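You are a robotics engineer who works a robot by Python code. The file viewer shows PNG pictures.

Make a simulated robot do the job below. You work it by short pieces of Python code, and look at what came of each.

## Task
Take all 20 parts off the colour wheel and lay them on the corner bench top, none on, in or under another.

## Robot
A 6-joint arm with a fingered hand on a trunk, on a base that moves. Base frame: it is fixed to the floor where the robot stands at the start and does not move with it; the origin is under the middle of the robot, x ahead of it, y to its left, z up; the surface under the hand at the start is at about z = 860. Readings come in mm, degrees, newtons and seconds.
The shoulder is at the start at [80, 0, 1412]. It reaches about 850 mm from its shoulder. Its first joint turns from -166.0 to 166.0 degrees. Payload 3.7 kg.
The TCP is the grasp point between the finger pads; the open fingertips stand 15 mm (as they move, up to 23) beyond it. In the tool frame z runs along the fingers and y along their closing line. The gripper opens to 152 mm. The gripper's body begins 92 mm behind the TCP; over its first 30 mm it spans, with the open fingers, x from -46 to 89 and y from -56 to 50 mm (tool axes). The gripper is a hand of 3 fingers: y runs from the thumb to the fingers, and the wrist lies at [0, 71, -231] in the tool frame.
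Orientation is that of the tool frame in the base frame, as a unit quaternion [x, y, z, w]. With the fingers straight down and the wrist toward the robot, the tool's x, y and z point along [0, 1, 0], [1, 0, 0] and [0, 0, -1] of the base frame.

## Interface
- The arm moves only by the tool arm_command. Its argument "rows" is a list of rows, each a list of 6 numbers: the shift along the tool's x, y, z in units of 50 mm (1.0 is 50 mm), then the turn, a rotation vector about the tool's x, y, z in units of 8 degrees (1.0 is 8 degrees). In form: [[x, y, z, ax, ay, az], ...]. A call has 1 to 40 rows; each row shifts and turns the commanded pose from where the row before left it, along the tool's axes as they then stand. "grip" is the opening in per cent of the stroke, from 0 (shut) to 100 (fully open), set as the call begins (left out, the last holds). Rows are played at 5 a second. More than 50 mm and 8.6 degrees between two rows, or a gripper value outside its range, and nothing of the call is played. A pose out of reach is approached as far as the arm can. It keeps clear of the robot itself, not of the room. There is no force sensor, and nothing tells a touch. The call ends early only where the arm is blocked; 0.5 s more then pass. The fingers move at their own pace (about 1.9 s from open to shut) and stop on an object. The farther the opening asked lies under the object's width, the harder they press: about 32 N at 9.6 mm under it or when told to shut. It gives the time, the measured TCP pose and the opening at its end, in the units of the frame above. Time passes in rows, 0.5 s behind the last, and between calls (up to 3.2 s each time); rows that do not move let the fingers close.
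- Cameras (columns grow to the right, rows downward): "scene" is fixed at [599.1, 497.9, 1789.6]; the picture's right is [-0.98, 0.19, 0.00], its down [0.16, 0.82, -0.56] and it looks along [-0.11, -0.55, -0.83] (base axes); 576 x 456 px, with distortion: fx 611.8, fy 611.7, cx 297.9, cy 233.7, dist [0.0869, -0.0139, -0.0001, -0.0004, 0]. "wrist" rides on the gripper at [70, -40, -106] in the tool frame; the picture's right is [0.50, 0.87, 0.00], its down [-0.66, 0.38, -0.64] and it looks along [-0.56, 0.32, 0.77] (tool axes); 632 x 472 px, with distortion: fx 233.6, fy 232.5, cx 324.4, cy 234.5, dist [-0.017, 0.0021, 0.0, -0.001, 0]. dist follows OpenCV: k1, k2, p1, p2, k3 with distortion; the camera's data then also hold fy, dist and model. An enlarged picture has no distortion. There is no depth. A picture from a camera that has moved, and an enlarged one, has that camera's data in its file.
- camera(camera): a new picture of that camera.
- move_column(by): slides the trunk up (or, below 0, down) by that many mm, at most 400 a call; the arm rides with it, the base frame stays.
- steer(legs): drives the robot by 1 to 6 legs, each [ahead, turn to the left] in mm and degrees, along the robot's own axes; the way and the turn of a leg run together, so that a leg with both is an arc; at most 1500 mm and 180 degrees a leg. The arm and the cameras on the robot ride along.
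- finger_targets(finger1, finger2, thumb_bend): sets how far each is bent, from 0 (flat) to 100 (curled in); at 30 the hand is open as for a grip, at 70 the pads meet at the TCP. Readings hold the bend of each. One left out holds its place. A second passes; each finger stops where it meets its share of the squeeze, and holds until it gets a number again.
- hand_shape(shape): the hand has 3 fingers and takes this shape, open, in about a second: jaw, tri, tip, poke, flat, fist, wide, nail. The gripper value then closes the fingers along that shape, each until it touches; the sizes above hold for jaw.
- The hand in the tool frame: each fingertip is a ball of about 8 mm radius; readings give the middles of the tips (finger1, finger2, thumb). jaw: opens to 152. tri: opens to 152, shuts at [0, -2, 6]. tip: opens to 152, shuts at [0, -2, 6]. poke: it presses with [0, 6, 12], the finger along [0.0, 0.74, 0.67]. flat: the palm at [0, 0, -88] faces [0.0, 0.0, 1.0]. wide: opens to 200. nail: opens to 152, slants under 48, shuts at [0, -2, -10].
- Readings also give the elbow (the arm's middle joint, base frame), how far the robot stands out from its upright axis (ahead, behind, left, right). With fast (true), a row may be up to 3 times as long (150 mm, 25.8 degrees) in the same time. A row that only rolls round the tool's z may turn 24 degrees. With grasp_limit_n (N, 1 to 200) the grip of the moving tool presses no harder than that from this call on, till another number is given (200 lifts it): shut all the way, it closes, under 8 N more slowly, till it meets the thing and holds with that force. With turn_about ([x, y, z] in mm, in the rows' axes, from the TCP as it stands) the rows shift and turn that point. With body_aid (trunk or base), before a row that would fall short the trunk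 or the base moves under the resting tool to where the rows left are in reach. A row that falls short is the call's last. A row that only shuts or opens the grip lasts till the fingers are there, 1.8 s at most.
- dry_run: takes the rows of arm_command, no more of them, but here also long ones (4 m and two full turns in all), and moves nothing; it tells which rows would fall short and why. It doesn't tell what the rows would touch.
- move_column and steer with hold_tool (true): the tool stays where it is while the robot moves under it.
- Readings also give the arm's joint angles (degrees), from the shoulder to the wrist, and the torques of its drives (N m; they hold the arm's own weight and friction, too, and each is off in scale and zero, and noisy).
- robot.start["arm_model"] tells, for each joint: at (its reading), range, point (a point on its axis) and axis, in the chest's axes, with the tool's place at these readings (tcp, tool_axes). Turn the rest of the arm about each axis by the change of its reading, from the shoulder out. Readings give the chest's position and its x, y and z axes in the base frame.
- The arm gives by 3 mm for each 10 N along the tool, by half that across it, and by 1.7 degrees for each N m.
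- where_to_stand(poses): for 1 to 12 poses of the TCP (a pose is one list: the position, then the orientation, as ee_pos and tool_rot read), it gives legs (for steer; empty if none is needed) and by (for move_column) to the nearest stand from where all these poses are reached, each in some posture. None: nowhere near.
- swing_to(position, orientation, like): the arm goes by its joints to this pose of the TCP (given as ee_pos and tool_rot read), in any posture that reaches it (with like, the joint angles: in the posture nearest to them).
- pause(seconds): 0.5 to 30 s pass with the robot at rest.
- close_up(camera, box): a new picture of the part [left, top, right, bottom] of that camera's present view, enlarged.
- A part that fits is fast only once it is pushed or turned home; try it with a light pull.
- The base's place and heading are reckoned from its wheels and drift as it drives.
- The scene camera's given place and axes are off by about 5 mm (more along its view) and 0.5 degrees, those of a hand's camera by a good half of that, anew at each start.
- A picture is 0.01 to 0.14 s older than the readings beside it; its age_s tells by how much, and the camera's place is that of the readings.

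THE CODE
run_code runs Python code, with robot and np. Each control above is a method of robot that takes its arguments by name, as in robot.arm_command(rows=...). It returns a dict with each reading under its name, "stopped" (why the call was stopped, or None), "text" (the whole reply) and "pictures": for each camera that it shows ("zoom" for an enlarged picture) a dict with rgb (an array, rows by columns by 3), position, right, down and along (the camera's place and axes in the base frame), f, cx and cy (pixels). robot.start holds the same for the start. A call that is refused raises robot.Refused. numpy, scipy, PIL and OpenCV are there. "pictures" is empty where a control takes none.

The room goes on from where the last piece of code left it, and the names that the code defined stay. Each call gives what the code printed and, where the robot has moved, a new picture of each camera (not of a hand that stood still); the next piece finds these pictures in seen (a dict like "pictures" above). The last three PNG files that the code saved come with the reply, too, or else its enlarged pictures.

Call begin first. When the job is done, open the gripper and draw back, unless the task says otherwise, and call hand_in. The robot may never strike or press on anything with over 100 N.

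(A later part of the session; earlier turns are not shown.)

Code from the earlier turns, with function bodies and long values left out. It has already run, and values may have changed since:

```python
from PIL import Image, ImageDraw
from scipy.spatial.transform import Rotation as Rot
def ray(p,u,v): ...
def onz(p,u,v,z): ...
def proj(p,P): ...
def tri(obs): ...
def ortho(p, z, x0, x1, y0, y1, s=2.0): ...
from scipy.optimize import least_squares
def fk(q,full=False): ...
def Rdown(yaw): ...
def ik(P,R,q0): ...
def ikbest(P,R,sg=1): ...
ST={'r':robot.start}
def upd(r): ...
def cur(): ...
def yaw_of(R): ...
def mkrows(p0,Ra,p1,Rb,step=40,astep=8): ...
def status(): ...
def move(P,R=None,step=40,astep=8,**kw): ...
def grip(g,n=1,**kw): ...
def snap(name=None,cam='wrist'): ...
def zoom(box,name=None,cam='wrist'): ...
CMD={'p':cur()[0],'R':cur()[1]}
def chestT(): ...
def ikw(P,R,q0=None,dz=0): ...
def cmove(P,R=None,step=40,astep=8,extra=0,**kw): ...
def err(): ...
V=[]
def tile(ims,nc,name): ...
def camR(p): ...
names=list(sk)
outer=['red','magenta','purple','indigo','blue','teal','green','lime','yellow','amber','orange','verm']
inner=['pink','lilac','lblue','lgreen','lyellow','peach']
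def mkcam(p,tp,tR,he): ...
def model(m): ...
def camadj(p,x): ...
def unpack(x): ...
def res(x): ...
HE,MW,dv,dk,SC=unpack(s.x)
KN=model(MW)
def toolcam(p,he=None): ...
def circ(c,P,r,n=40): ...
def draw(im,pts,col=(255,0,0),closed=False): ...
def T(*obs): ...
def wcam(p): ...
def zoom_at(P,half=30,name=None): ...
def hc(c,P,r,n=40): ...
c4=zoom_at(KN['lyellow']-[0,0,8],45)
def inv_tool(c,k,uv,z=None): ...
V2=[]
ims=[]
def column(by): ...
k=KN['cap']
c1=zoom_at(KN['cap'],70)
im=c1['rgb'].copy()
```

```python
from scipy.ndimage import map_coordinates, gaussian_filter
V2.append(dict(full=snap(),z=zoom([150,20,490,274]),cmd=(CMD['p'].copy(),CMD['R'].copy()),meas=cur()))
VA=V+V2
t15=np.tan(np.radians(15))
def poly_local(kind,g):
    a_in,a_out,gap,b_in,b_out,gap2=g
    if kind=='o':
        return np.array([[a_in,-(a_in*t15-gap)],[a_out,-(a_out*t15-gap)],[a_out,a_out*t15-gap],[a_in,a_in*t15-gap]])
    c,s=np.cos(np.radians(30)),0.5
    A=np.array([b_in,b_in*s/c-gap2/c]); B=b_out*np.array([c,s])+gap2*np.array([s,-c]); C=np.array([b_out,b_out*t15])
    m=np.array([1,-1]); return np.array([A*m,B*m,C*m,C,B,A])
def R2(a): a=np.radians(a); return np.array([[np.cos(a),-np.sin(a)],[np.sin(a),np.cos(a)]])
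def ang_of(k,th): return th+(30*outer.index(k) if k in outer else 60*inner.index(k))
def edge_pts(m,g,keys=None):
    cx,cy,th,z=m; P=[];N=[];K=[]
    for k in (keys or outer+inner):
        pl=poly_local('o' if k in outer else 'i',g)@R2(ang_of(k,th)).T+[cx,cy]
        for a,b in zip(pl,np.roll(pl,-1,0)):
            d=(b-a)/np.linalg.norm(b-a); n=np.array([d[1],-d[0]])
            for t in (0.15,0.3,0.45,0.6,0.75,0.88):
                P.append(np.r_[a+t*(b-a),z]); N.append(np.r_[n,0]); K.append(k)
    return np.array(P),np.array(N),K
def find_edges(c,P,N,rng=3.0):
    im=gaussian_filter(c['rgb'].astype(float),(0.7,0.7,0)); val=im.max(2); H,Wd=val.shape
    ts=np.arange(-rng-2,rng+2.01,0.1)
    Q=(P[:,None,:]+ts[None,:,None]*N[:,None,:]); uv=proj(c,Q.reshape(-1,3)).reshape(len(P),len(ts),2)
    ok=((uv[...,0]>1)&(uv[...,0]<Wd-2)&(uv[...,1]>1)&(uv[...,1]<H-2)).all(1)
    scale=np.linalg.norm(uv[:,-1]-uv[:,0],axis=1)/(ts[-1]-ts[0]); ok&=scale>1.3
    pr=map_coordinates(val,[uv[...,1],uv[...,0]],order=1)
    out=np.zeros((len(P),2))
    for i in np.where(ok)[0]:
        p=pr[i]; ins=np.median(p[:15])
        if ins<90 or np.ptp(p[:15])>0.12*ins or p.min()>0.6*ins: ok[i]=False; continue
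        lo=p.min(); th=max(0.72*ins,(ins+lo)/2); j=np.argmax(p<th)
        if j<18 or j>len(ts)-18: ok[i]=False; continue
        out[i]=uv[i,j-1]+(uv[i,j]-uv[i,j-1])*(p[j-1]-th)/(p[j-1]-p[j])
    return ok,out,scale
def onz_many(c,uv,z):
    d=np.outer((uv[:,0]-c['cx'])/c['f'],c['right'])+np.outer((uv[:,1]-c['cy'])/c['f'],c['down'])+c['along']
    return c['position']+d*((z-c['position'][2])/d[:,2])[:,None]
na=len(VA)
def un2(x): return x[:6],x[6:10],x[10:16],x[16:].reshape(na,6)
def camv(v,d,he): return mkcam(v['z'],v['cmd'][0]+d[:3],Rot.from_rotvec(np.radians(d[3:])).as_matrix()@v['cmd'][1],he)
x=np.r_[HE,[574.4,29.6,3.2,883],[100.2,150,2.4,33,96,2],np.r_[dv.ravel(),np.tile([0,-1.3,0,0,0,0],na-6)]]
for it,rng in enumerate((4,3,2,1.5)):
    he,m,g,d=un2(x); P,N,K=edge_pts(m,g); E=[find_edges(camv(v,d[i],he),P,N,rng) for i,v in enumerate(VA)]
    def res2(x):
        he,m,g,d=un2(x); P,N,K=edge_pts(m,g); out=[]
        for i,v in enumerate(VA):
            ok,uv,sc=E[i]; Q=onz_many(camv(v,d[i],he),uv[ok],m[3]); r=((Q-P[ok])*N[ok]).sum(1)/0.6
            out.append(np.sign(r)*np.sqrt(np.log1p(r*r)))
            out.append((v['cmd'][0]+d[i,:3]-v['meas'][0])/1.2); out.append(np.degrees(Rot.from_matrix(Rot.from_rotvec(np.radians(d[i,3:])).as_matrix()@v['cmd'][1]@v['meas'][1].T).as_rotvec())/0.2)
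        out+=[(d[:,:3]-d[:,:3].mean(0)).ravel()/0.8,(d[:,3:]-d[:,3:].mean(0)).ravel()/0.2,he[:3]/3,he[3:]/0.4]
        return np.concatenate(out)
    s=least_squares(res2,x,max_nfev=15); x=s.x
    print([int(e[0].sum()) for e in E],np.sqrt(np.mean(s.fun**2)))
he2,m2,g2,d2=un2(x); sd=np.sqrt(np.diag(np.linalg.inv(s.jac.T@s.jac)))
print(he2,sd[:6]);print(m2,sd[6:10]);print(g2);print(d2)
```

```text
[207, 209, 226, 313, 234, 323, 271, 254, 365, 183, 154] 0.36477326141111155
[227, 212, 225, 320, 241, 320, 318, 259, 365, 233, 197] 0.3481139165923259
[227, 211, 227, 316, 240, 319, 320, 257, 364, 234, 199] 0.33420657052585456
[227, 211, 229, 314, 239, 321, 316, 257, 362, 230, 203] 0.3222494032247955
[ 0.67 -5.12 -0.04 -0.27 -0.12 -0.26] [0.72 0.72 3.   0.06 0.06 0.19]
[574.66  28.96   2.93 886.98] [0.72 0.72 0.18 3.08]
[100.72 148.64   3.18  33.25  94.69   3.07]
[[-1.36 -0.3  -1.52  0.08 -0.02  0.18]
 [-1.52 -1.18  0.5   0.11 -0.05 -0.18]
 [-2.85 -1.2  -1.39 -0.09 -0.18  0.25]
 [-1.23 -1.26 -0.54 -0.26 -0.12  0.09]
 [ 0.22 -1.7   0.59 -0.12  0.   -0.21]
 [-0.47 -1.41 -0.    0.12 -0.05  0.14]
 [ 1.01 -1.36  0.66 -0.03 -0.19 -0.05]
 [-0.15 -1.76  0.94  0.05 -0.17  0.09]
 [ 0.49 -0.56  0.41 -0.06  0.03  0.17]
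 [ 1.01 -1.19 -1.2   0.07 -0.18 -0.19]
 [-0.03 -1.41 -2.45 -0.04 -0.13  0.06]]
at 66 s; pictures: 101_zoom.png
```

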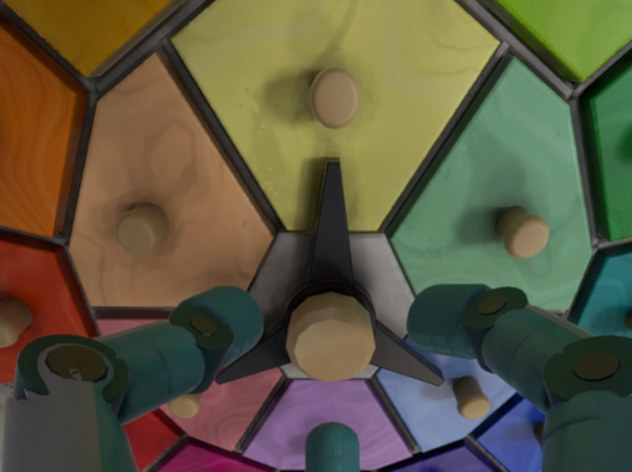

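```python
HE=he2.copy(); GEO=g2.copy(); MWH=m2.copy()
for i,v in enumerate(VA): v['c']=camv(v,d2[i],HE)
def wcam(p):
    tp,tR=cur(); return mkcam(p,tp,tR,HE)
print('blue speck',T((1,1094,443),(3,1182,938),(4,496,1351)))
print('speck',T((0,574,169),(1,1120,76)), T((0,22,40),(2,197,556)))
print('base corner',T((0,178,41),(2,352,524)),T((0,417,80),(2,603,511)),T((0,559,232),(1,1101,146)))
print('ptr tip pink',T((0,179,416),(2,339,895),(3,880,761),(4,83,1065),(5,876,1340)))
print('hub hex',T((3,943,739),(4,163,1042),(2,377,861)),T((3,1023,736),(4,264,1040),(2,441,839)))
KT={}
for k in names:
    ob=[(v['c'],*v['pk'][k]) for v in V if k in v['pk']]
    if len(ob)>2:
        P,e=tri(ob); KT[k]=P; dd=R2(-ang_of(k,MWH[2]))@(P[:2]-MWH[:2]) if k!='cap' else P[:2]-MWH[:2]; print(k,P,dd,np.round(e,1))
ims=[]
for P,box in ((KN['cap'],70),(KN['lgreen'],45),(KN['lyellow'],45),(KN['magenta'],40)):
    c=zoom_at(P,box); im=c['rgb'].copy()
    D=model([MWH[0],MWH[1],MWH[2],125.2,72,903,911])
    for k in names:
        if k=='cap':
            for zz,rr in ((911,13.5),(909,16),(899,16)): draw(im,hc(c,[*D[k][:2],zz],rr))
        else:
            draw(im,hc(c,D[k],5)); draw(im,hc(c,D[k]-[0,0,2],6.7),(0,0,255)); draw(im,hc(c,D[k]-[0,0,16],5.8))
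            pl=poly_local('o' if k in outer else 'i',GEO)@R2(ang_of(k,MWH[2])).T+MWH[:2]
            draw(im,proj(c,np.c_[pl,np.full(len(pl),MWH[3])]),(255,255,255),True)
    ims.append(im)
tile(ims,2,'t.png')
```

```text
blue speck (array([360.43,  76.5 , 858.07]), [0.08038562093640272, 0.2593187646349994, 0.26109661571242554])
speck (array([ 453.8 , -128.09,  860.53]), [0.2086535442032202, 0.208653544203177]) (array([ 693.43, -130.37,  859.5 ]), [0.10378465421956219, 0.1037846542195185])
base corner (array([ 629.91, -141.7 ,  871.2 ]), [0.06977510269393081, 0.06977510269396635]) (array([ 539.12, -146.67,  877.23]), [0.3799350733073751, 0.3799350733074263]) (array([ 454.79, -104.34,  876.52]), [0.08471908799594101, 0.08471908799593164])
ptr tip pink (array([629.84,  31.77, 893.23]), [0.13253645521105864, 0.33441784843310923, 0.3903550752861415, 0.7071551601514923, 0.3747428761766411])
hub hex (array([607.7 ,  11.16, 886.23]), [0.6425472775923773, 0.787337102529935, 0.4626764664762299]) (array([575.36,  -8.85, 890.42]), [0.6789001674812581, 0.4157574035294209, 0.5450546909611891])
amber [580.95 -95.88 900.41] [125.    -0.09] [0.3 0.5 0.6 0.5 0.1]
yellow [518.   -82.54 900.92] [125.06   0.3 ] [0.1 0.2 0.1]
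lime [469.35 -38.82 898.81] [125.23  -0.35] [0.4 0.5 0.3 0.7]
green [450.    22.13 900.05] [124.84   0.46] [0.8 0.3 1.4 0.7]
lyellow [541.98 -35.64 899.86] [72.39  0.3 ] [1.  0.4 0.4 0.2 0.2 0.6]
lgreen [502.96  24.93 900.37] [71.8   0.37] [0.2 0.1 0.3 1.1 0.5 0.3]
lblue [535.1   89.52 899.08] [72.33  0.29] [0.7 0.5 1.  0.9]
lilac [607.49  93.74 898.27] [72.63  0.24] [1.2 0.3 0.5 0.6]
pink [646.46  32.67 899.64] [71.9   0.04] [0.6 0.8 0.4 0.3 0.2]
peach [613.69 -31.38 899.75] [71.86 -0.04] [1.  0.4 0.9 0.6]
cap [574.78  28.01 908.06] [ 0.12 -0.95] [0.4 0.4 1.7 1.  0.7 1. ]
at 66 s; pictures: t.png
```

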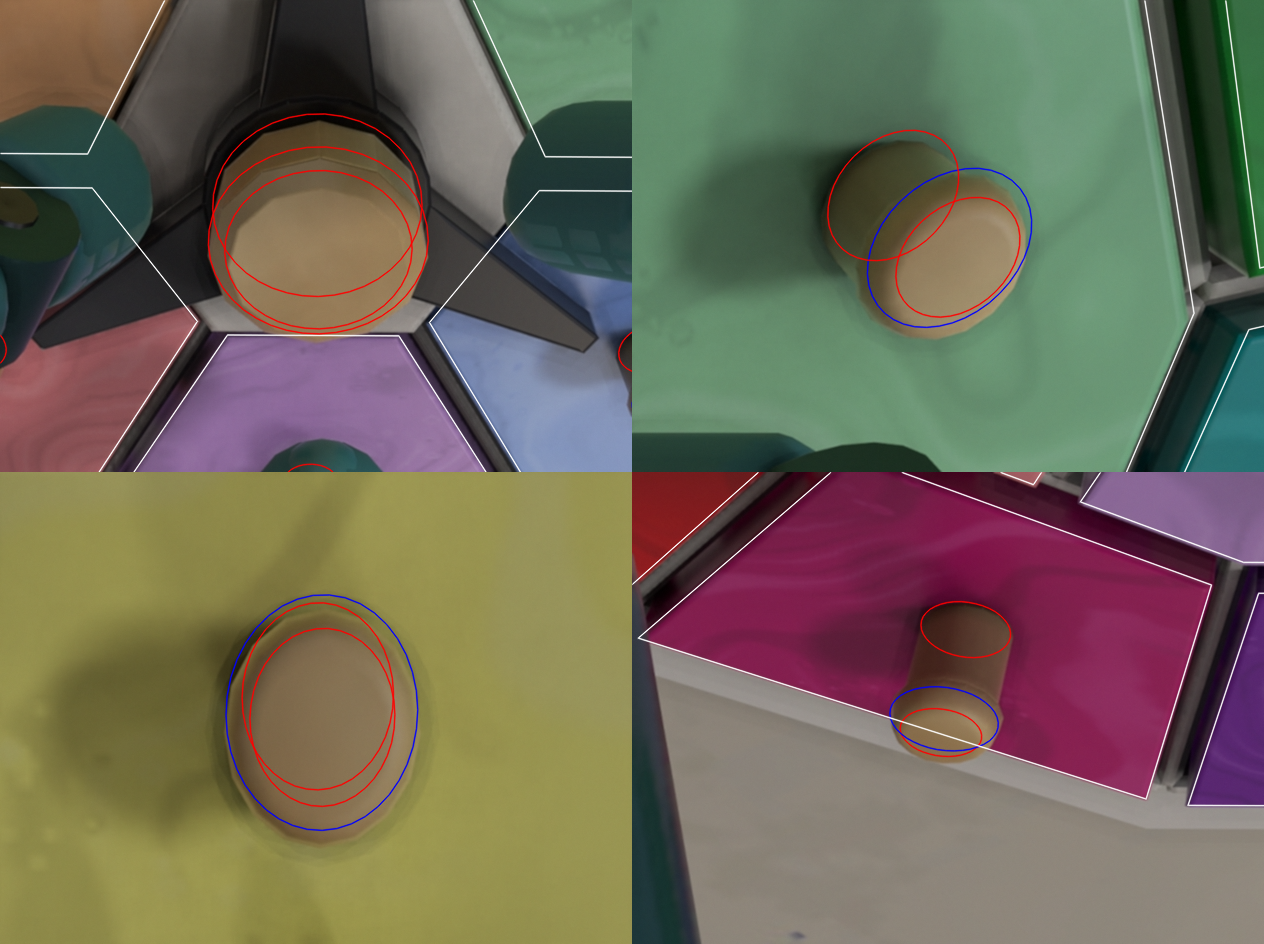

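```python
KN=model([MWH[0],MWH[1],MWH[2],125.2,72,903,911.5])
def settle(P,tol=0.9,n=2):
    for i in range(n):
        e=np.array(P,float)-cur()[0]
        if np.abs(e).max()<tol: break
        cmove(CMD['p']+0.8*e)
    return np.round(cur()[0]-P,1)
def tips():
    r=ST['r']; t=np.array(r['fingertips']); return 'open %.1f r=%s z=%s'%(r['opening'],np.round(np.hypot(t[:,0],t[:,1]),1),t[:,2])
k=KN['cap']; G=np.array([k[0],k[1],911.])
cmove(G+[0,1,2],step=10); print(settle(G),tips())
a=zoom_at(k,70)
grip(0,3,grasp_limit_n=15); print(tips(),cur()[0]-G)
b=zoom_at(k,70)
cmove(CMD['p']+[0,0,5],step=2); print(tips(),cur()[0]-G, ST['r']['joint torques'])
c=zoom_at(k,70)
d=zoom([215,250,295,320],cam='scene')
tile([a['rgb'],b['rgb'],c['rgb'],d['rgb']],2,'t.png')
```

```text
[-0.2 -0.3  0.2] open 53.6 r=[36.2 35.7 34.9] z=[5.6 5.7 6.2]
open 27.3 r=[20.  20.2 22.2] z=[5.7 5.9 5.3] [ 0.64 -0.36 -0.6 ]
open 26.9 r=[20.  20.2 22.2] z=[5.7 5.9 5.3] [-0.06 -1.66 -0.1 ] [-1.02, 17.96, 0.44, 8.3, -1.35, 0.2, -0.02]
at 71 s; pictures: scene, wrist, t.png
```

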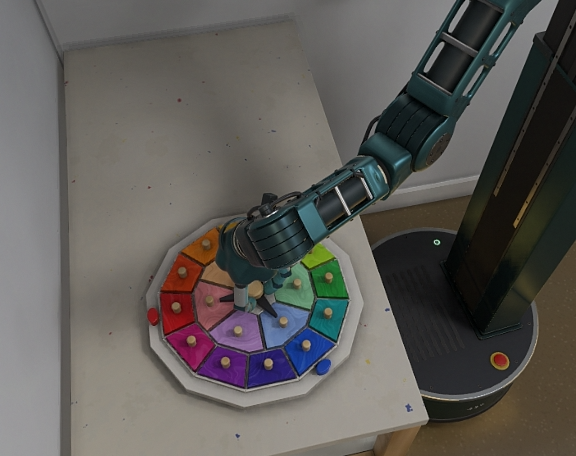

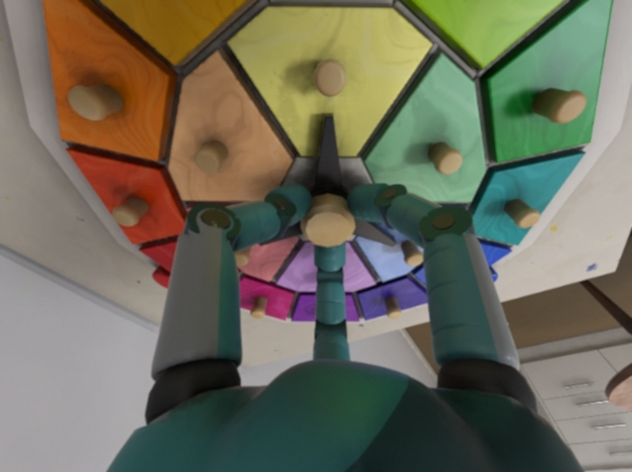

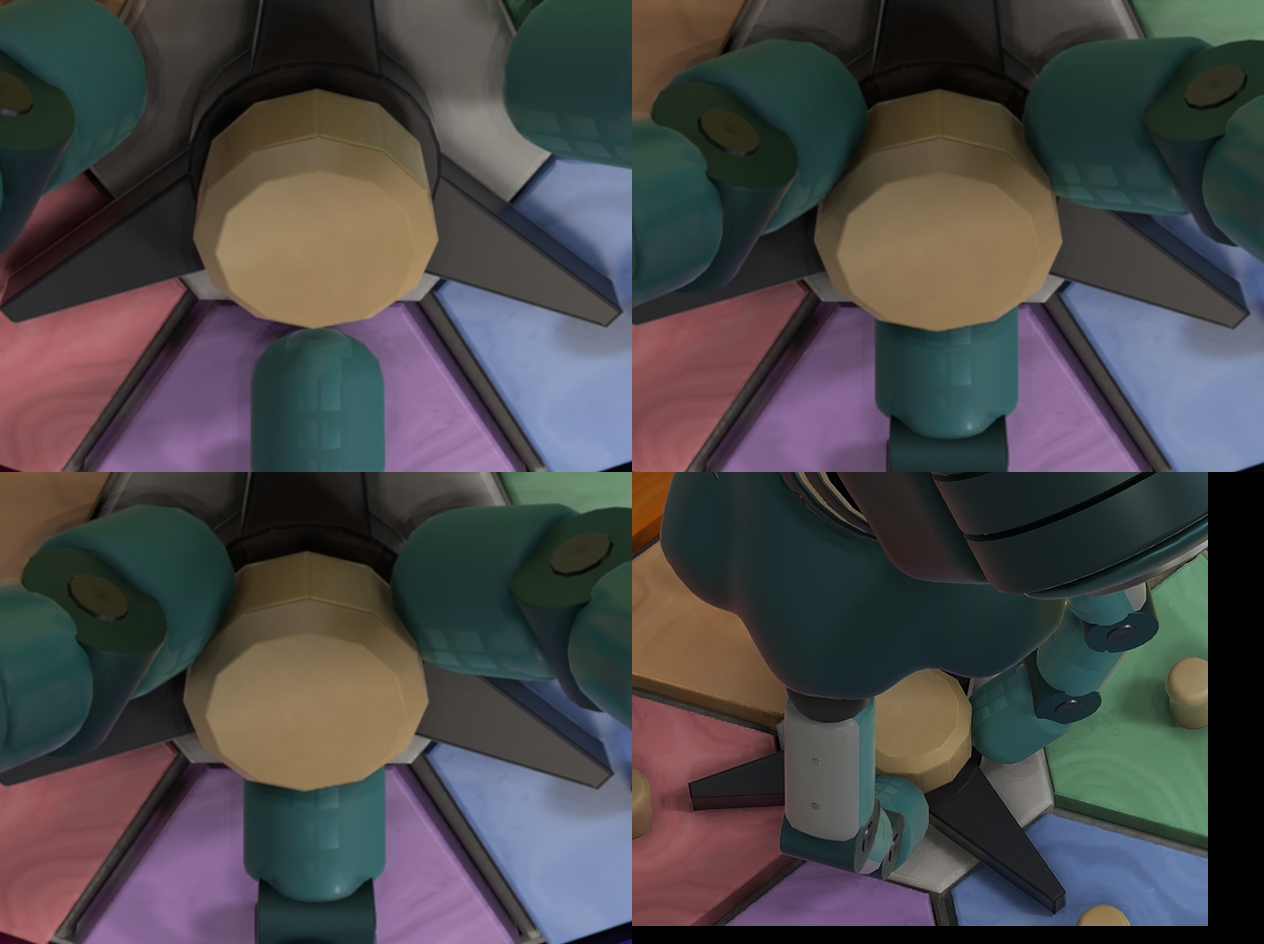

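```python
cmove(CMD['p']-[0,0,4],step=2); print(tips(),cur()[0]-G, ST['r']['joint torques'])
ims=[zoom_at(k,70)['rgb']]
for y in (133,148,168):
    cmove(CMD['p'],y,astep=4); print(y,tips(),cur()[0]-G,'yaw %.1f'%yaw_of(cur()[1]), ST['r']['joint torques'])
    ims.append(zoom_at(k,70)['rgb'])
tile(ims,2,'t.png')
```

```text
open 26.8 r=[20.5 20.2 22.2] z=[6.5 5.9 5.3] [ 0.04 -1.46 -0.6 ] [-0.57, 15.04, 0.16, 6.93, -0.93, 0.6, 0.2]
133 open 26.2 r=[19.6 20.5 20.9] z=[6.2 6.  5.5] [-0.66 -2.56  0.3 ] yaw 132.3 [-1.56, 14.56, 0.81, 6.31, -0.26, 0.69, 0.06]
148 open 26.6 r=[21.2 20.8 21.6] z=[6.3 5.4 4.7] [ 0.74 -2.16 -0.1 ] yaw 147.2 [-2.82, 13.84, 0.53, 6.63, -0.1, 0.77, -0.1]
168 open 25.8 r=[23.6 19.9 22. ] z=[7.4 6.6 6.7] [-0.16 -3.16  1.  ] yaw 165.5 [-2.46, 11.6, 0.47, 3.91, 0.05, 1.48, -0.87]
at 77 s; pictures: scene, wrist, t.png
```

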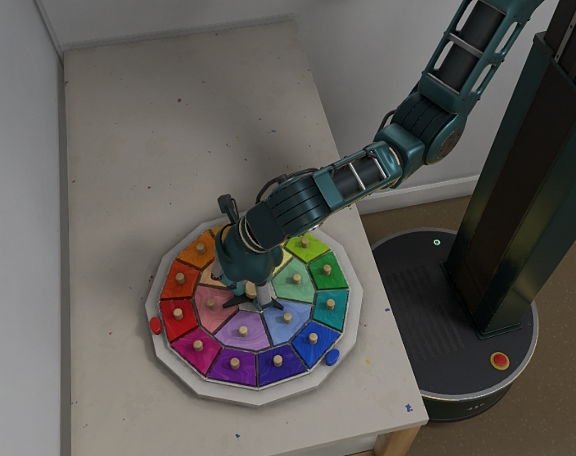

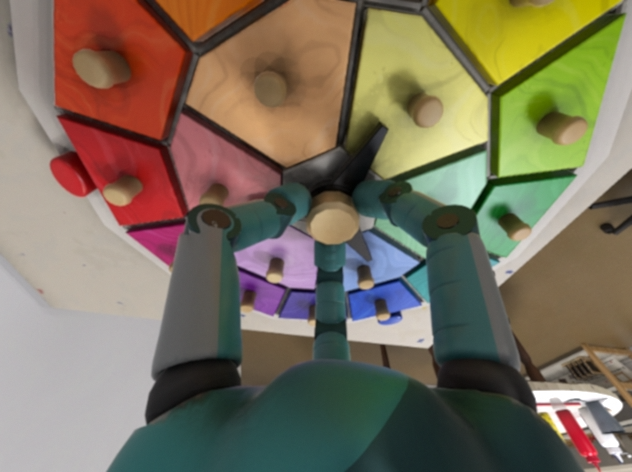

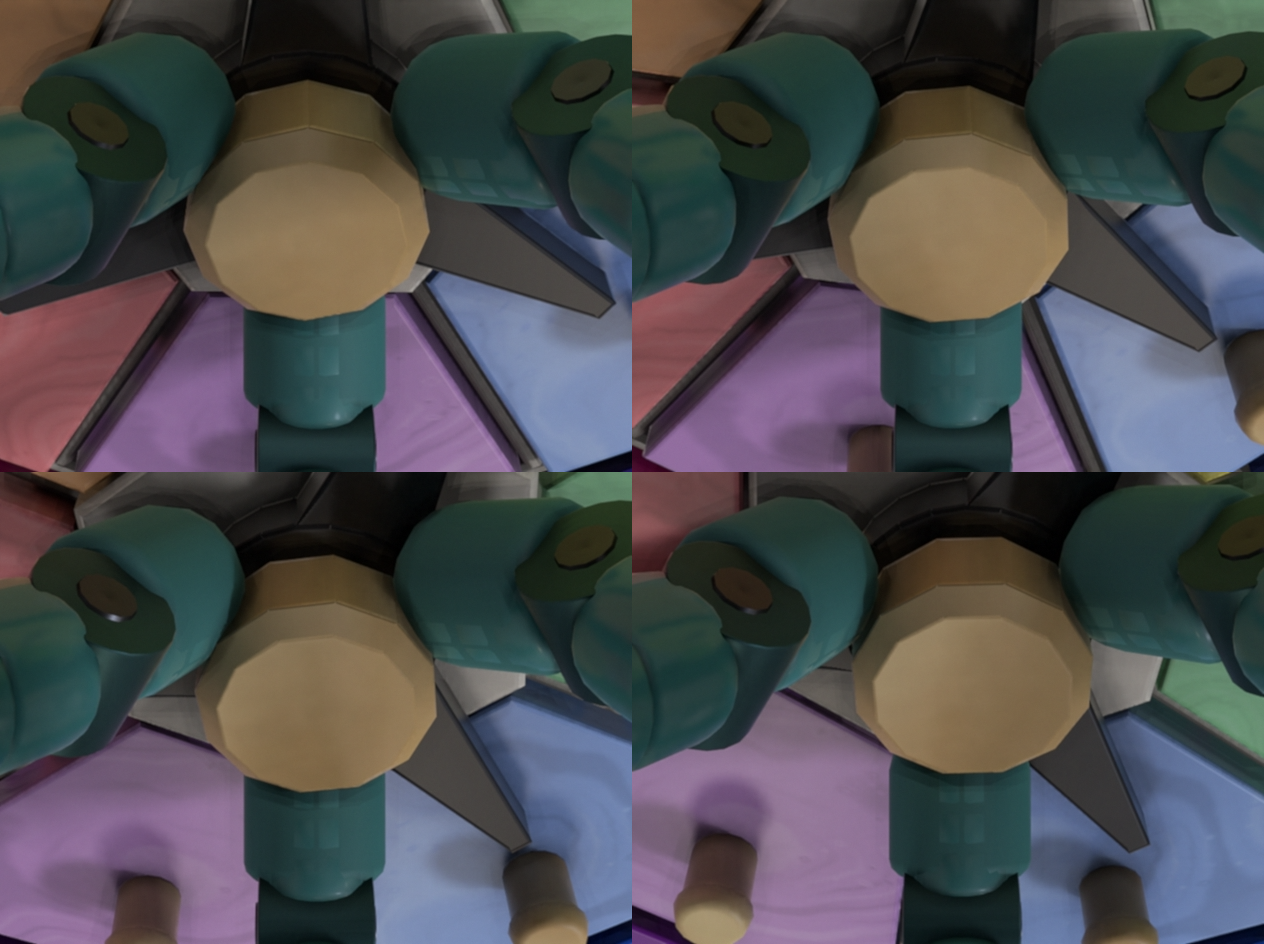

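```python
cmove(CMD['p'],163,astep=4); print(tips(),'yaw %.1f'%yaw_of(cur()[1]), ST['r']['joint torques'])
grip(36,2); print(tips())
cmove(CMD['p']+[0,0,30],step=10,extra=1); print(err())
a=zoom_at(k,70); b=wcam(zoom([150,20,490,274]))
def fit_wheel(c,keys=None,m0=None,rngs=(4,2.5,1.5),freez=True):
    m=np.array(MWH if m0 is None else m0,float)
    for rng in rngs:
        P,N,K=edge_pts(m,GEO,keys); ok,uv,sc=find_edges(c,P,N,rng)
        def f(x):
            P,N,K=edge_pts(x,GEO,keys); Q=onz_many(c,uv[ok],x[3]); r=((Q-P[ok])*N[ok]).sum(1)/0.5
            return np.r_[np.sign(r)*np.sqrt(np.log1p(r*r)),(x[3]-MWH[3])*(0.3 if freez else 30)]
        s=least_squares(f,m); m=s.x
    return m,int(ok.sum()),float(np.sqrt(np.mean(s.fun**2)))
for th in (6,8,10,12): print(fit_wheel(b,m0=[MWH[0],MWH[1],th,MWH[3]]))
tile([a['rgb'],b['rgb']],2,'t.png')
```

```text
open 25.8 r=[24.3 19.3 22. ] z=[7.9 6.  6.7] yaw 162.6 [-3.17, 11.36, 0.74, 4.25, 0.5, 0.35, 0.02]
open 54.5 r=[35.7 36.6 36.3] z=[6.  6.5 6.2]
(array([ 0.6, -1.9, -1.3]), array([0.  , 0.  , 0.17]))
(array([574.35,  24.95,   9.03, 886.82]), 210, 0.5491397156103346)
(array([574.35,  24.95,   9.03, 886.82]), 210, 0.5491686956974207)
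(array([574.35,  24.95,   9.03, 886.82]), 210, 0.549185439381774)
(array([574.35,  24.95,   9.03, 886.82]), 210, 0.5491811552129895)
at 80 s; pictures: scene, wrist, t.png
```

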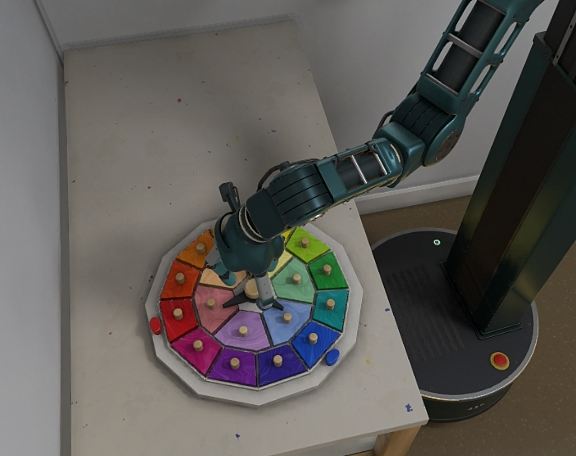

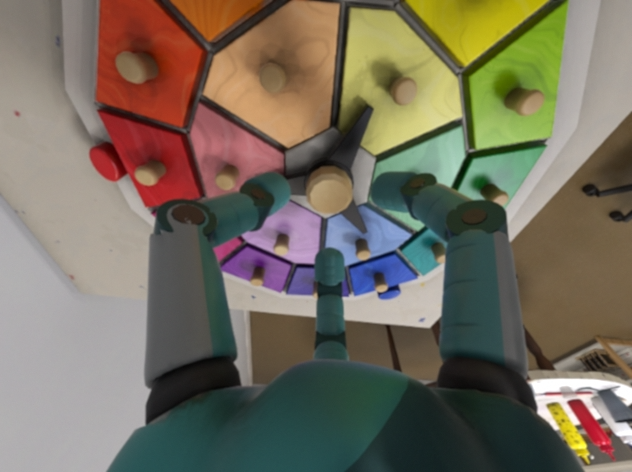

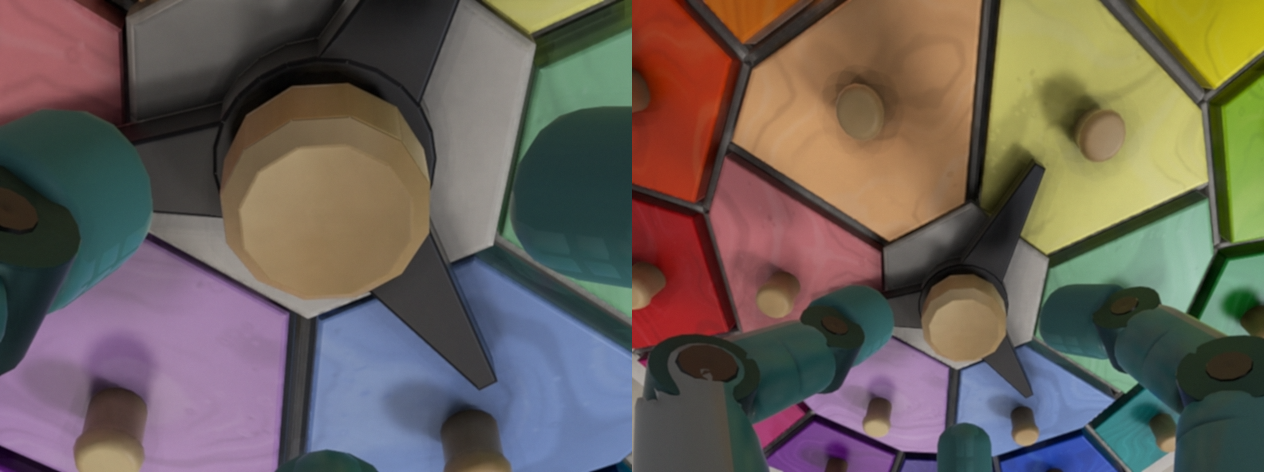

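```python
MW0=MWH.copy(); MWH=fit_wheel(b,m0=[MWH[0],MWH[1],9,MWH[3]])[0]
def polar(P,m=None):
    m=MWH if m is None else m; d=P[:2]-m[:2]; return round(float(np.hypot(*d)),1), round(float((np.degrees(np.arctan2(d[1],d[0]))-m[2])%360),1)
print('ptr tips now',polar(onz(b,1037-632,164,894.5)),polar(onz(a,486,385,894.5)))
cc=V2[-1]['c']; print('ptr tips before',polar(onz(cc,333,161,894.5),MW0),polar(onz(cc,440,381,894.5),MW0),polar(onz(cc,219,378,894.5),MW0))
print('cap vertices',[polar(onz(a,u,v,909.5)) for u,v in [(290,118),(350,117),(401,139),(246,145),(429,222),(304,299)]])
KN=model([MWH[0],MWH[1],MWH[2],125.2,72,903,911.5]); k=KN['cap']
cmove([640,-185,960],135,grip=60); cmove([640,-185,928],135,extra=2); print(err())
c1=zoom_at(k-[0,0,12],36)
Image.fromarray(np.clip(255*(c1['rgb']/255.)**0.55,0,255).astype(np.uint8)[::-1,::-1]).resize((1106,826),Image.LANCZOS).save('t.png')
```

```text
ptr tips now (55.8, 250.0) (56.3, 128.3)
ptr tips before (55.8, 240.3) (55.2, 119.8) (54.2, 359.7)
cap vertices [(15.8, 293.8), (15.4, 262.4), (15.8, 232.2), (15.8, 321.5), (15.8, 177.2), (16.5, 83.1)]
(array([ 2.2,  0.5, -3.3]), array([0.  , 0.  , 0.28]))
at 83 s; pictures: scene, wrist, t.png
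```

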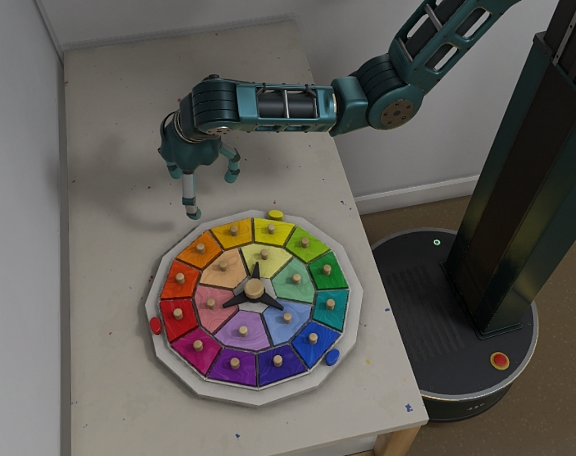

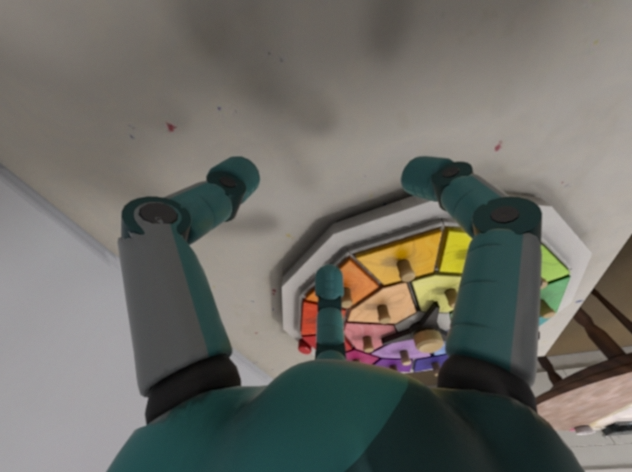

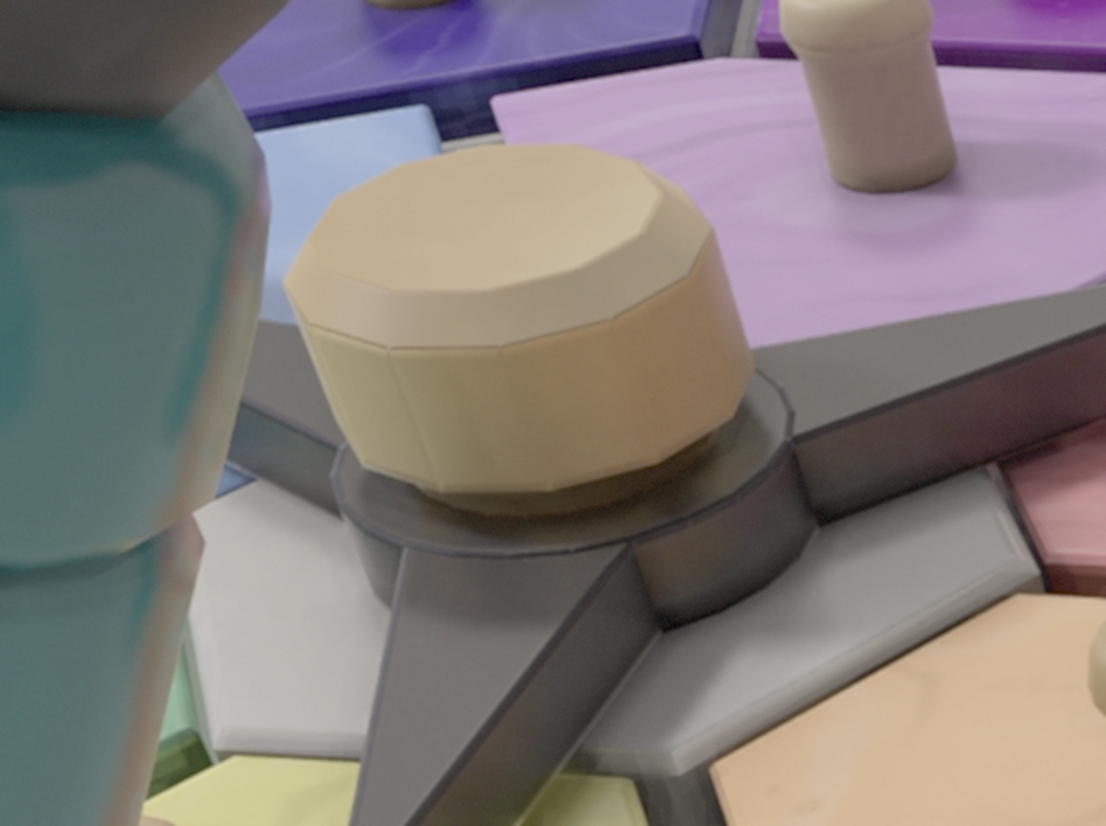

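```python
cmove([640,-185,965],135); cmove([k[0],k[1]+1,965],138,grip=36); cmove([k[0],k[1]+1,935],138,extra=1)
b=wcam(zoom([150,20,490,274])); m,n,rms=fit_wheel(b); print(m,n,rms)
MWH[:3]=(MWH[:3]+m[:3])/2; KN=model([MWH[0],MWH[1],MWH[2],125.2,72,903,911.5]); k=KN['cap']
G=np.array([k[0],k[1],913.])
cmove(G+[0,1,2],step=10); print(settle(G),tips(),ST['r']['joint torques'])
grip(0,3,grasp_limit_n=15); print(tips(),cur()[0]-G,ST['r']['joint torques'])
ims=[zoom_at(k,70)['rgb']]
for i in range(2):
    cmove(CMD['p']+[0,0,3],step=2); print(tips(),cur()[0]-G, ST['r']['joint torques'])
    ims.append(zoom_at(k,70)['rgb'])
ims.append(zoom([215,250,295,320],cam='scene')['rgb'])
tile(ims,2,'t.png')
```

```text
[574.39  26.89   8.96 887.01] 190 0.4813034302260129
[ 0.7 -0.6  0.8] open 53.4 r=[35.4 35.2 36.2] z=[5.3 5.8 6. ] [-0.24, 11.78, 0.49, 5.22, -0.52, 0.34, 0.1]
open 24.6 r=[21.1 20.4 20.2] z=[5.4 6.3 5.5] [ 0.63 -0.42  0.5 ] [-0.81, 11.74, 1.13, 5.18, -0.53, 0.4, 0.09]
open 24.2 r=[20.6 20.7 20.2] z=[7.9 6.7 5.5] [ 0.53 -0.52  1.3 ] [0.25, 14.67, 0.55, 6.97, -1.28, 0.09, -0.18]
open 24.1 r=[22.5 20.6 20.2] z=[6.7 6.  5.5] [2.03 0.18 1.6 ] [-0.08, 18.9, 0.3, 8.65, -1.51, 0.63, 0.03]
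at 90 s; pictures: scene, wrist, t.png
```

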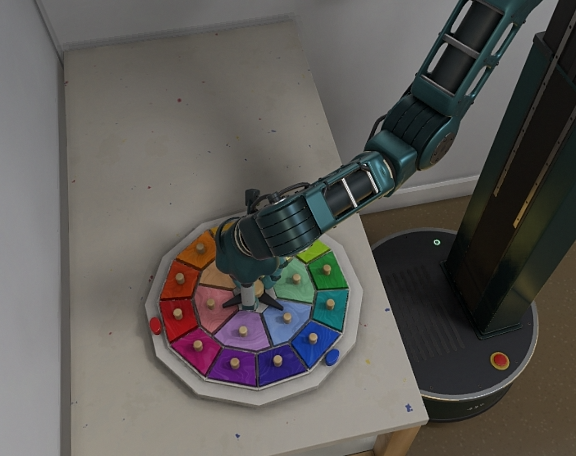

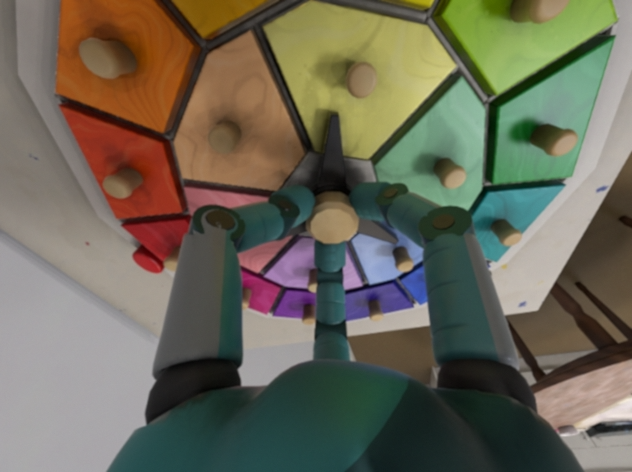

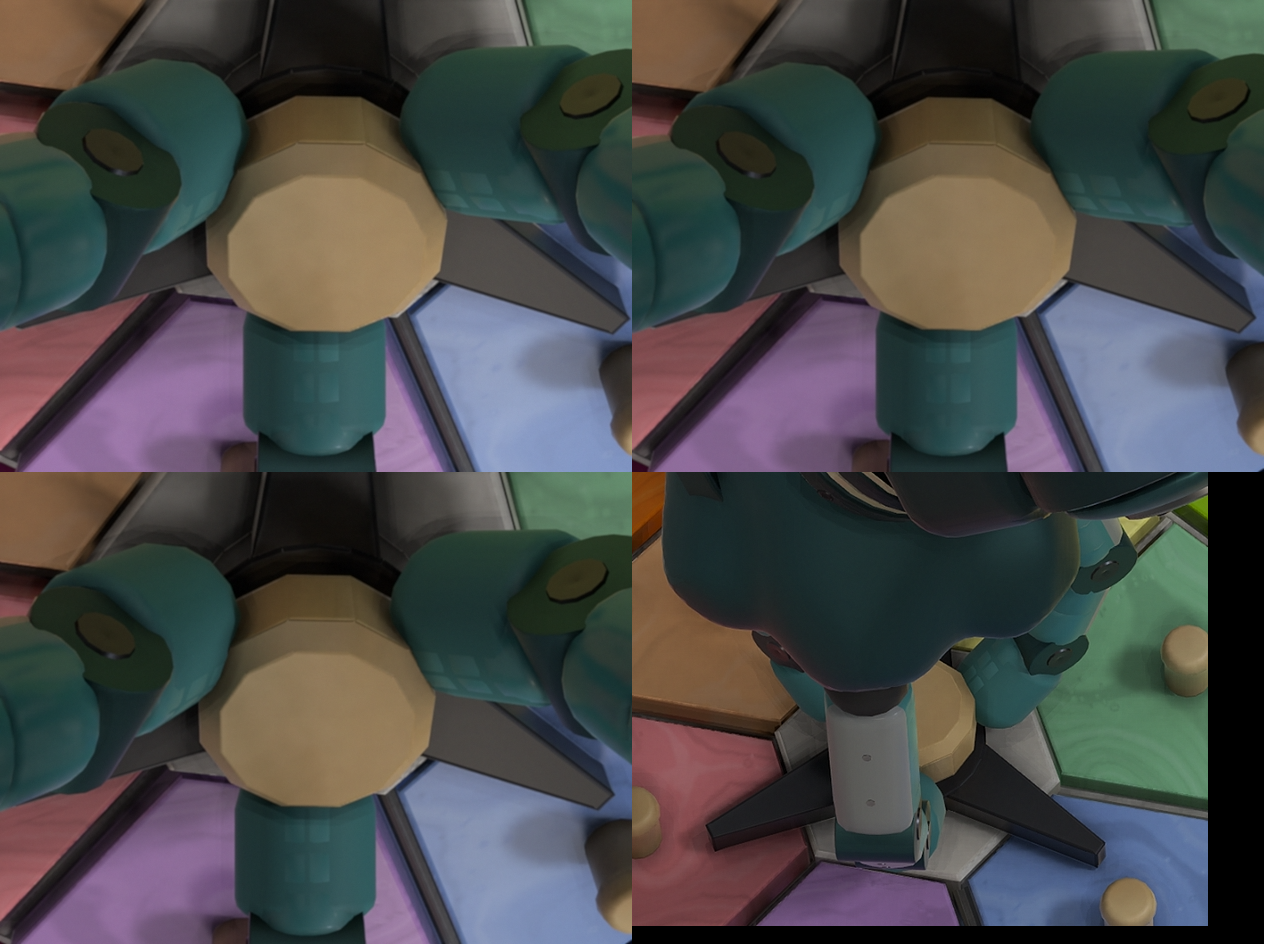

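```python
cmove(CMD['p']-[0,0,5],step=3)
grip(30,1); cmove(CMD['p'],118); print(settle(G+[0,0,0.5]))
grip(0,2,grasp_limit_n=15); print(tips(),cur()[0]-G,ST['r']['joint torques'])
ims=[zoom_at(k,70)['rgb']]
for y in (126,134,142,150,158):
    cmove(CMD['p'],y,astep=4); tq=ST['r']['joint torques']; print(y,tips(),cur()[0]-G,'yaw %.1f'%yaw_of(cur()[1]), tq)
    ims.append(zoom_at(k,70)['rgb'])
    if tq[6]<-0.5 or y-yaw_of(cur()[1])>1.5: print('resists'); break
print(fit_wheel(wcam(zoom([150,20,490,274]))))
tile(ims,2,'t.png')
```

```text
[ 1.3  0.1 -0.3]
open 26.0 r=[21.  19.6 21.1] z=[6.1 5.7 5.9] [ 1.53 -0.12 -0.1 ] [-2.3, 14.45, 0.52, 4.57, -0.4, 0.14, 0.15]
126 open 26.0 r=[20.3 19.6 21.1] z=[5.9 5.7 5.9] [ 1.63 -0.12 -0.3 ] yaw 125.9 [-2.16, 13.17, 0.21, 4.94, -0.16, -0.07, -0.11]
134 open 26.0 r=[20.3 19.6 21.1] z=[5.9 5.7 5.9] [ 1.63 -0.22 -0.3 ] yaw 133.7 [-1.02, 12.71, 0.54, 4.12, -0.24, 0.06, -0.28]
142 open 26.1 r=[20.3 19.6 21.1] z=[5.9 5.7 5.9] [ 1.63 -0.12 -0.3 ] yaw 141.7 [-0.83, 11.99, 0.17, 5.53, -0.4, 0.15, 0.05]
150 open 26.1 r=[20.3 19.6 21.4] z=[5.9 5.7 5.8] [ 1.53 -0.12 -0.1 ] yaw 150.0 [-1.62, 12.21, 0.48, 5.42, -0.44, 0.29, -0.01]
158 open 25.9 r=[20.8 19.6 21.4] z=[5.6 5.7 5.8] [1.73 0.18 0.  ] yaw 157.6 [-1.33, 12.75, 0.24, 6.14, -0.39, 0.34, -0.1]
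(array([574.9 ,  26.32,   9.2 , 886.87]), 137, 0.5089313092193762)
at 101 s; pictures: scene, wrist, t.png
```

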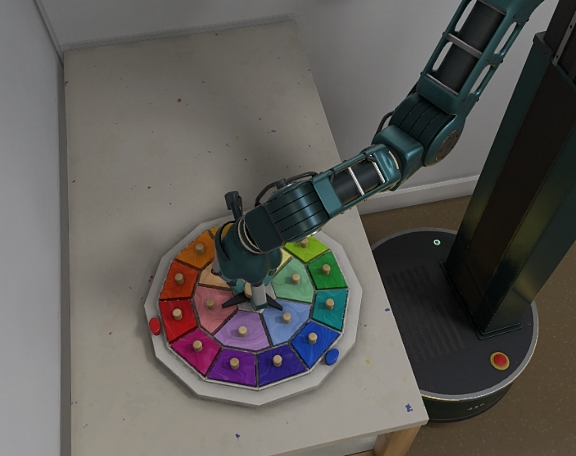

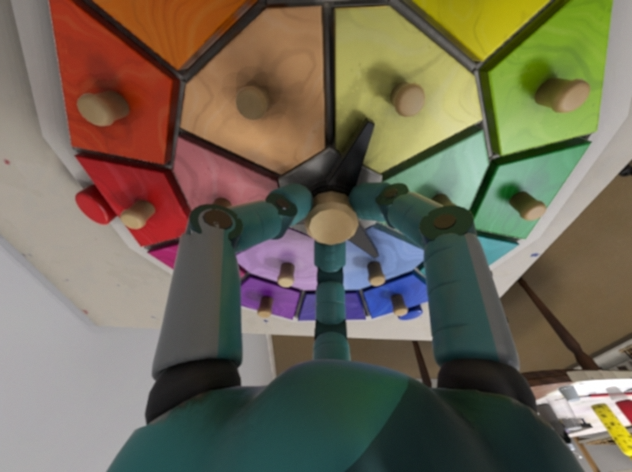

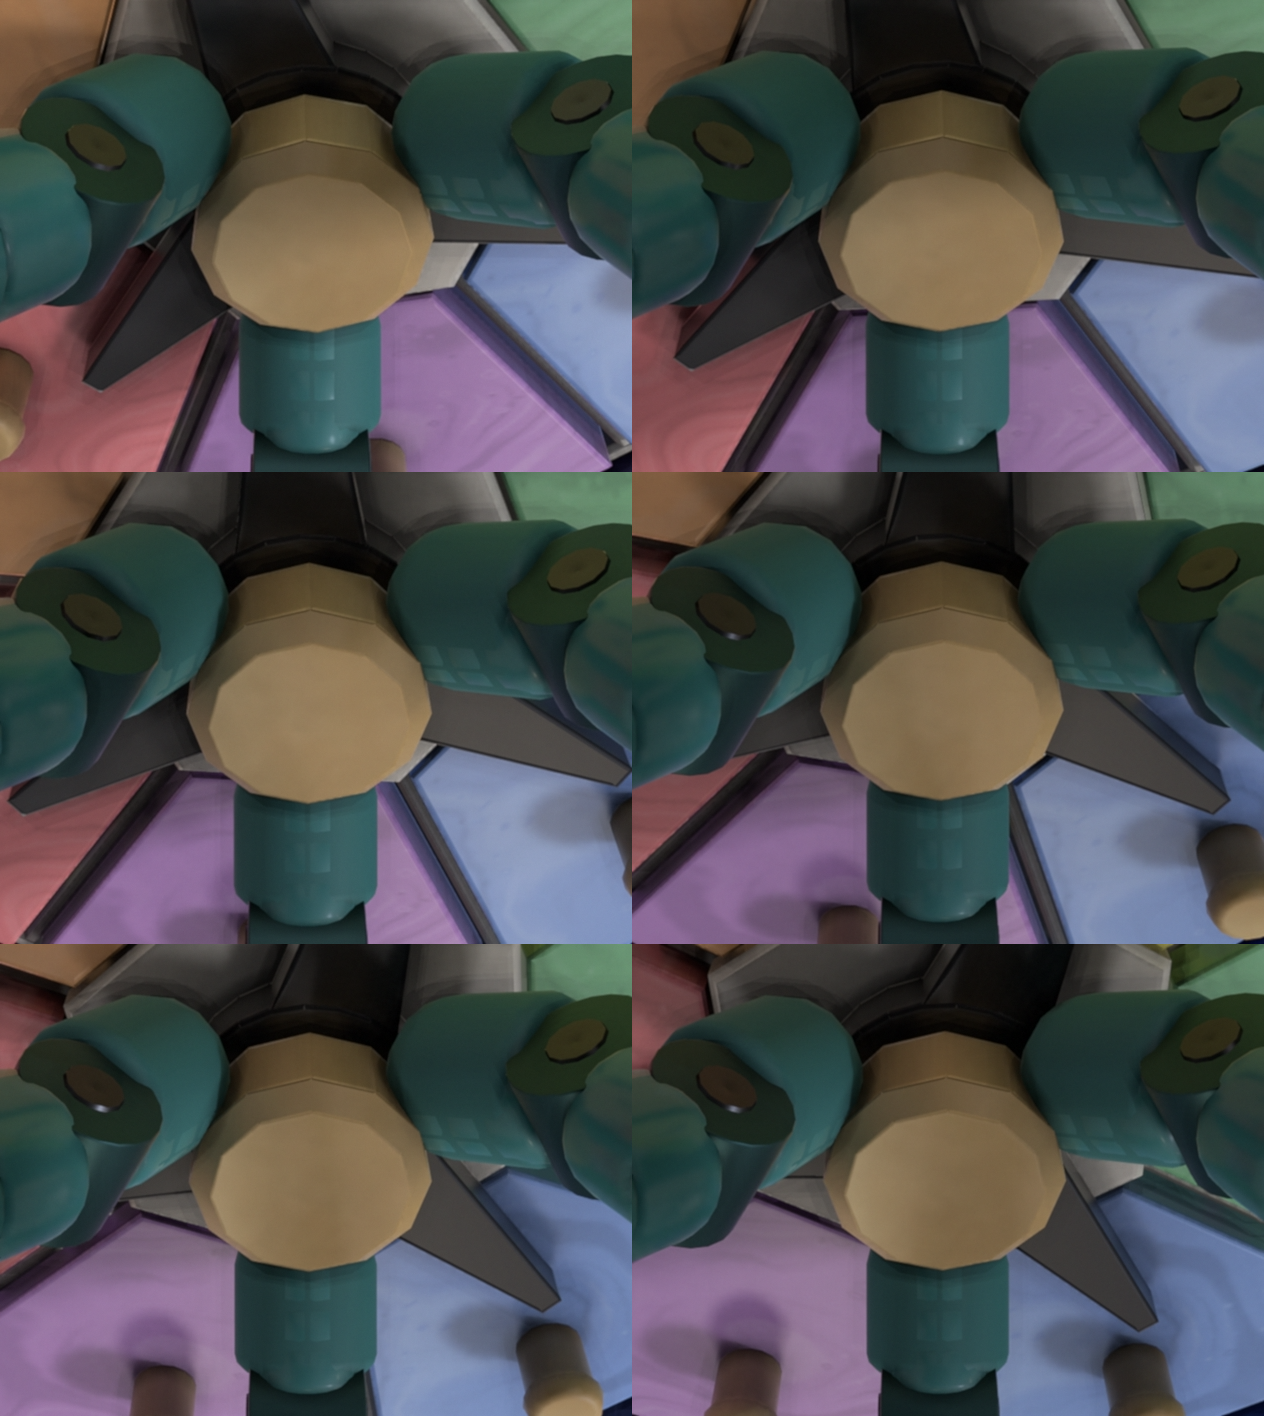

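```python
TURN=[60]
def pulltest(dz=4):
    z0=cur()[0][2]; t0=ST['r']['joint torques'][1]
    cmove(CMD['p']+[0,0,dz],step=2); rise=cur()[0][2]-z0
    return rise, ST['r']['joint torques'][1]
def stroke(zg):
    grip(30,1); cmove([CMD['p'][0],CMD['p'][1],zg],118); settle(np.r_[G[:2],zg],n=1)
    grip(0,2,grasp_limit_n=15); im=zoom_at(k,70)['rgb']
    cmove(CMD['p']+[0,0,1.5],138,astep=5); tq=ST['r']['joint torques']
    if tq[6]<-0.5: print('resists',tq); return im,False
    cmove(CMD['p'],158,astep=5); tq=ST['r']['joint torques']
    print('turn',TURN[0]+39,tips(),cur()[0]-G,'yaw %.1f'%yaw_of(cur()[1]), tq); TURN[0]+=39
    return im, not(tq[6]<-0.5 or 158-yaw_of(cur()[1])>1.5)
ims=[]
rise,tq=pulltest(); print('pull',rise,tq)
for i in range(3):
    if rise>2.5: break
    cmove(CMD['p']-[0,0,4],step=3)
    im,ok=stroke(913.5); ims.append(im)
    if not ok: break
    rise,tq=pulltest(); print('pull',rise,tq)
ims.append(zoom_at(k,70)['rgb'])
tile(ims,2,'t.png')
```

```text
pull 0.6000000000000227 15.6
turn 99 open 28.2 r=[20.1 21.5 21.9] z=[5.9 5.4 5.8] [1.43 0.48 0.5 ] yaw 157.8 [-1.06, 13.75, 0.73, 6.19, -0.75, 0.59, 0.05]
pull 0.5 16.4
turn 138 open 28.4 r=[19.8 19.9 22.3] z=[6.4 6.4 5.1] [-0.57  1.58  0.2 ] yaw 157.6 [-0.26, 14.12, 0.21, 6.74, -0.66, 1.08, 0.0]
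pull 0.5 18.61
turn 177 open 23.9 r=[18.7 20.8 21.2] z=[6.4 5.6 5.7] [0.13 0.28 2.4 ] yaw 157.8 [-0.22, 13.94, 0.41, 6.79, -0.63, 0.93, 0.2]
pull -0.5 17.72
at 131 s; pictures: scene, wrist, t.png
```

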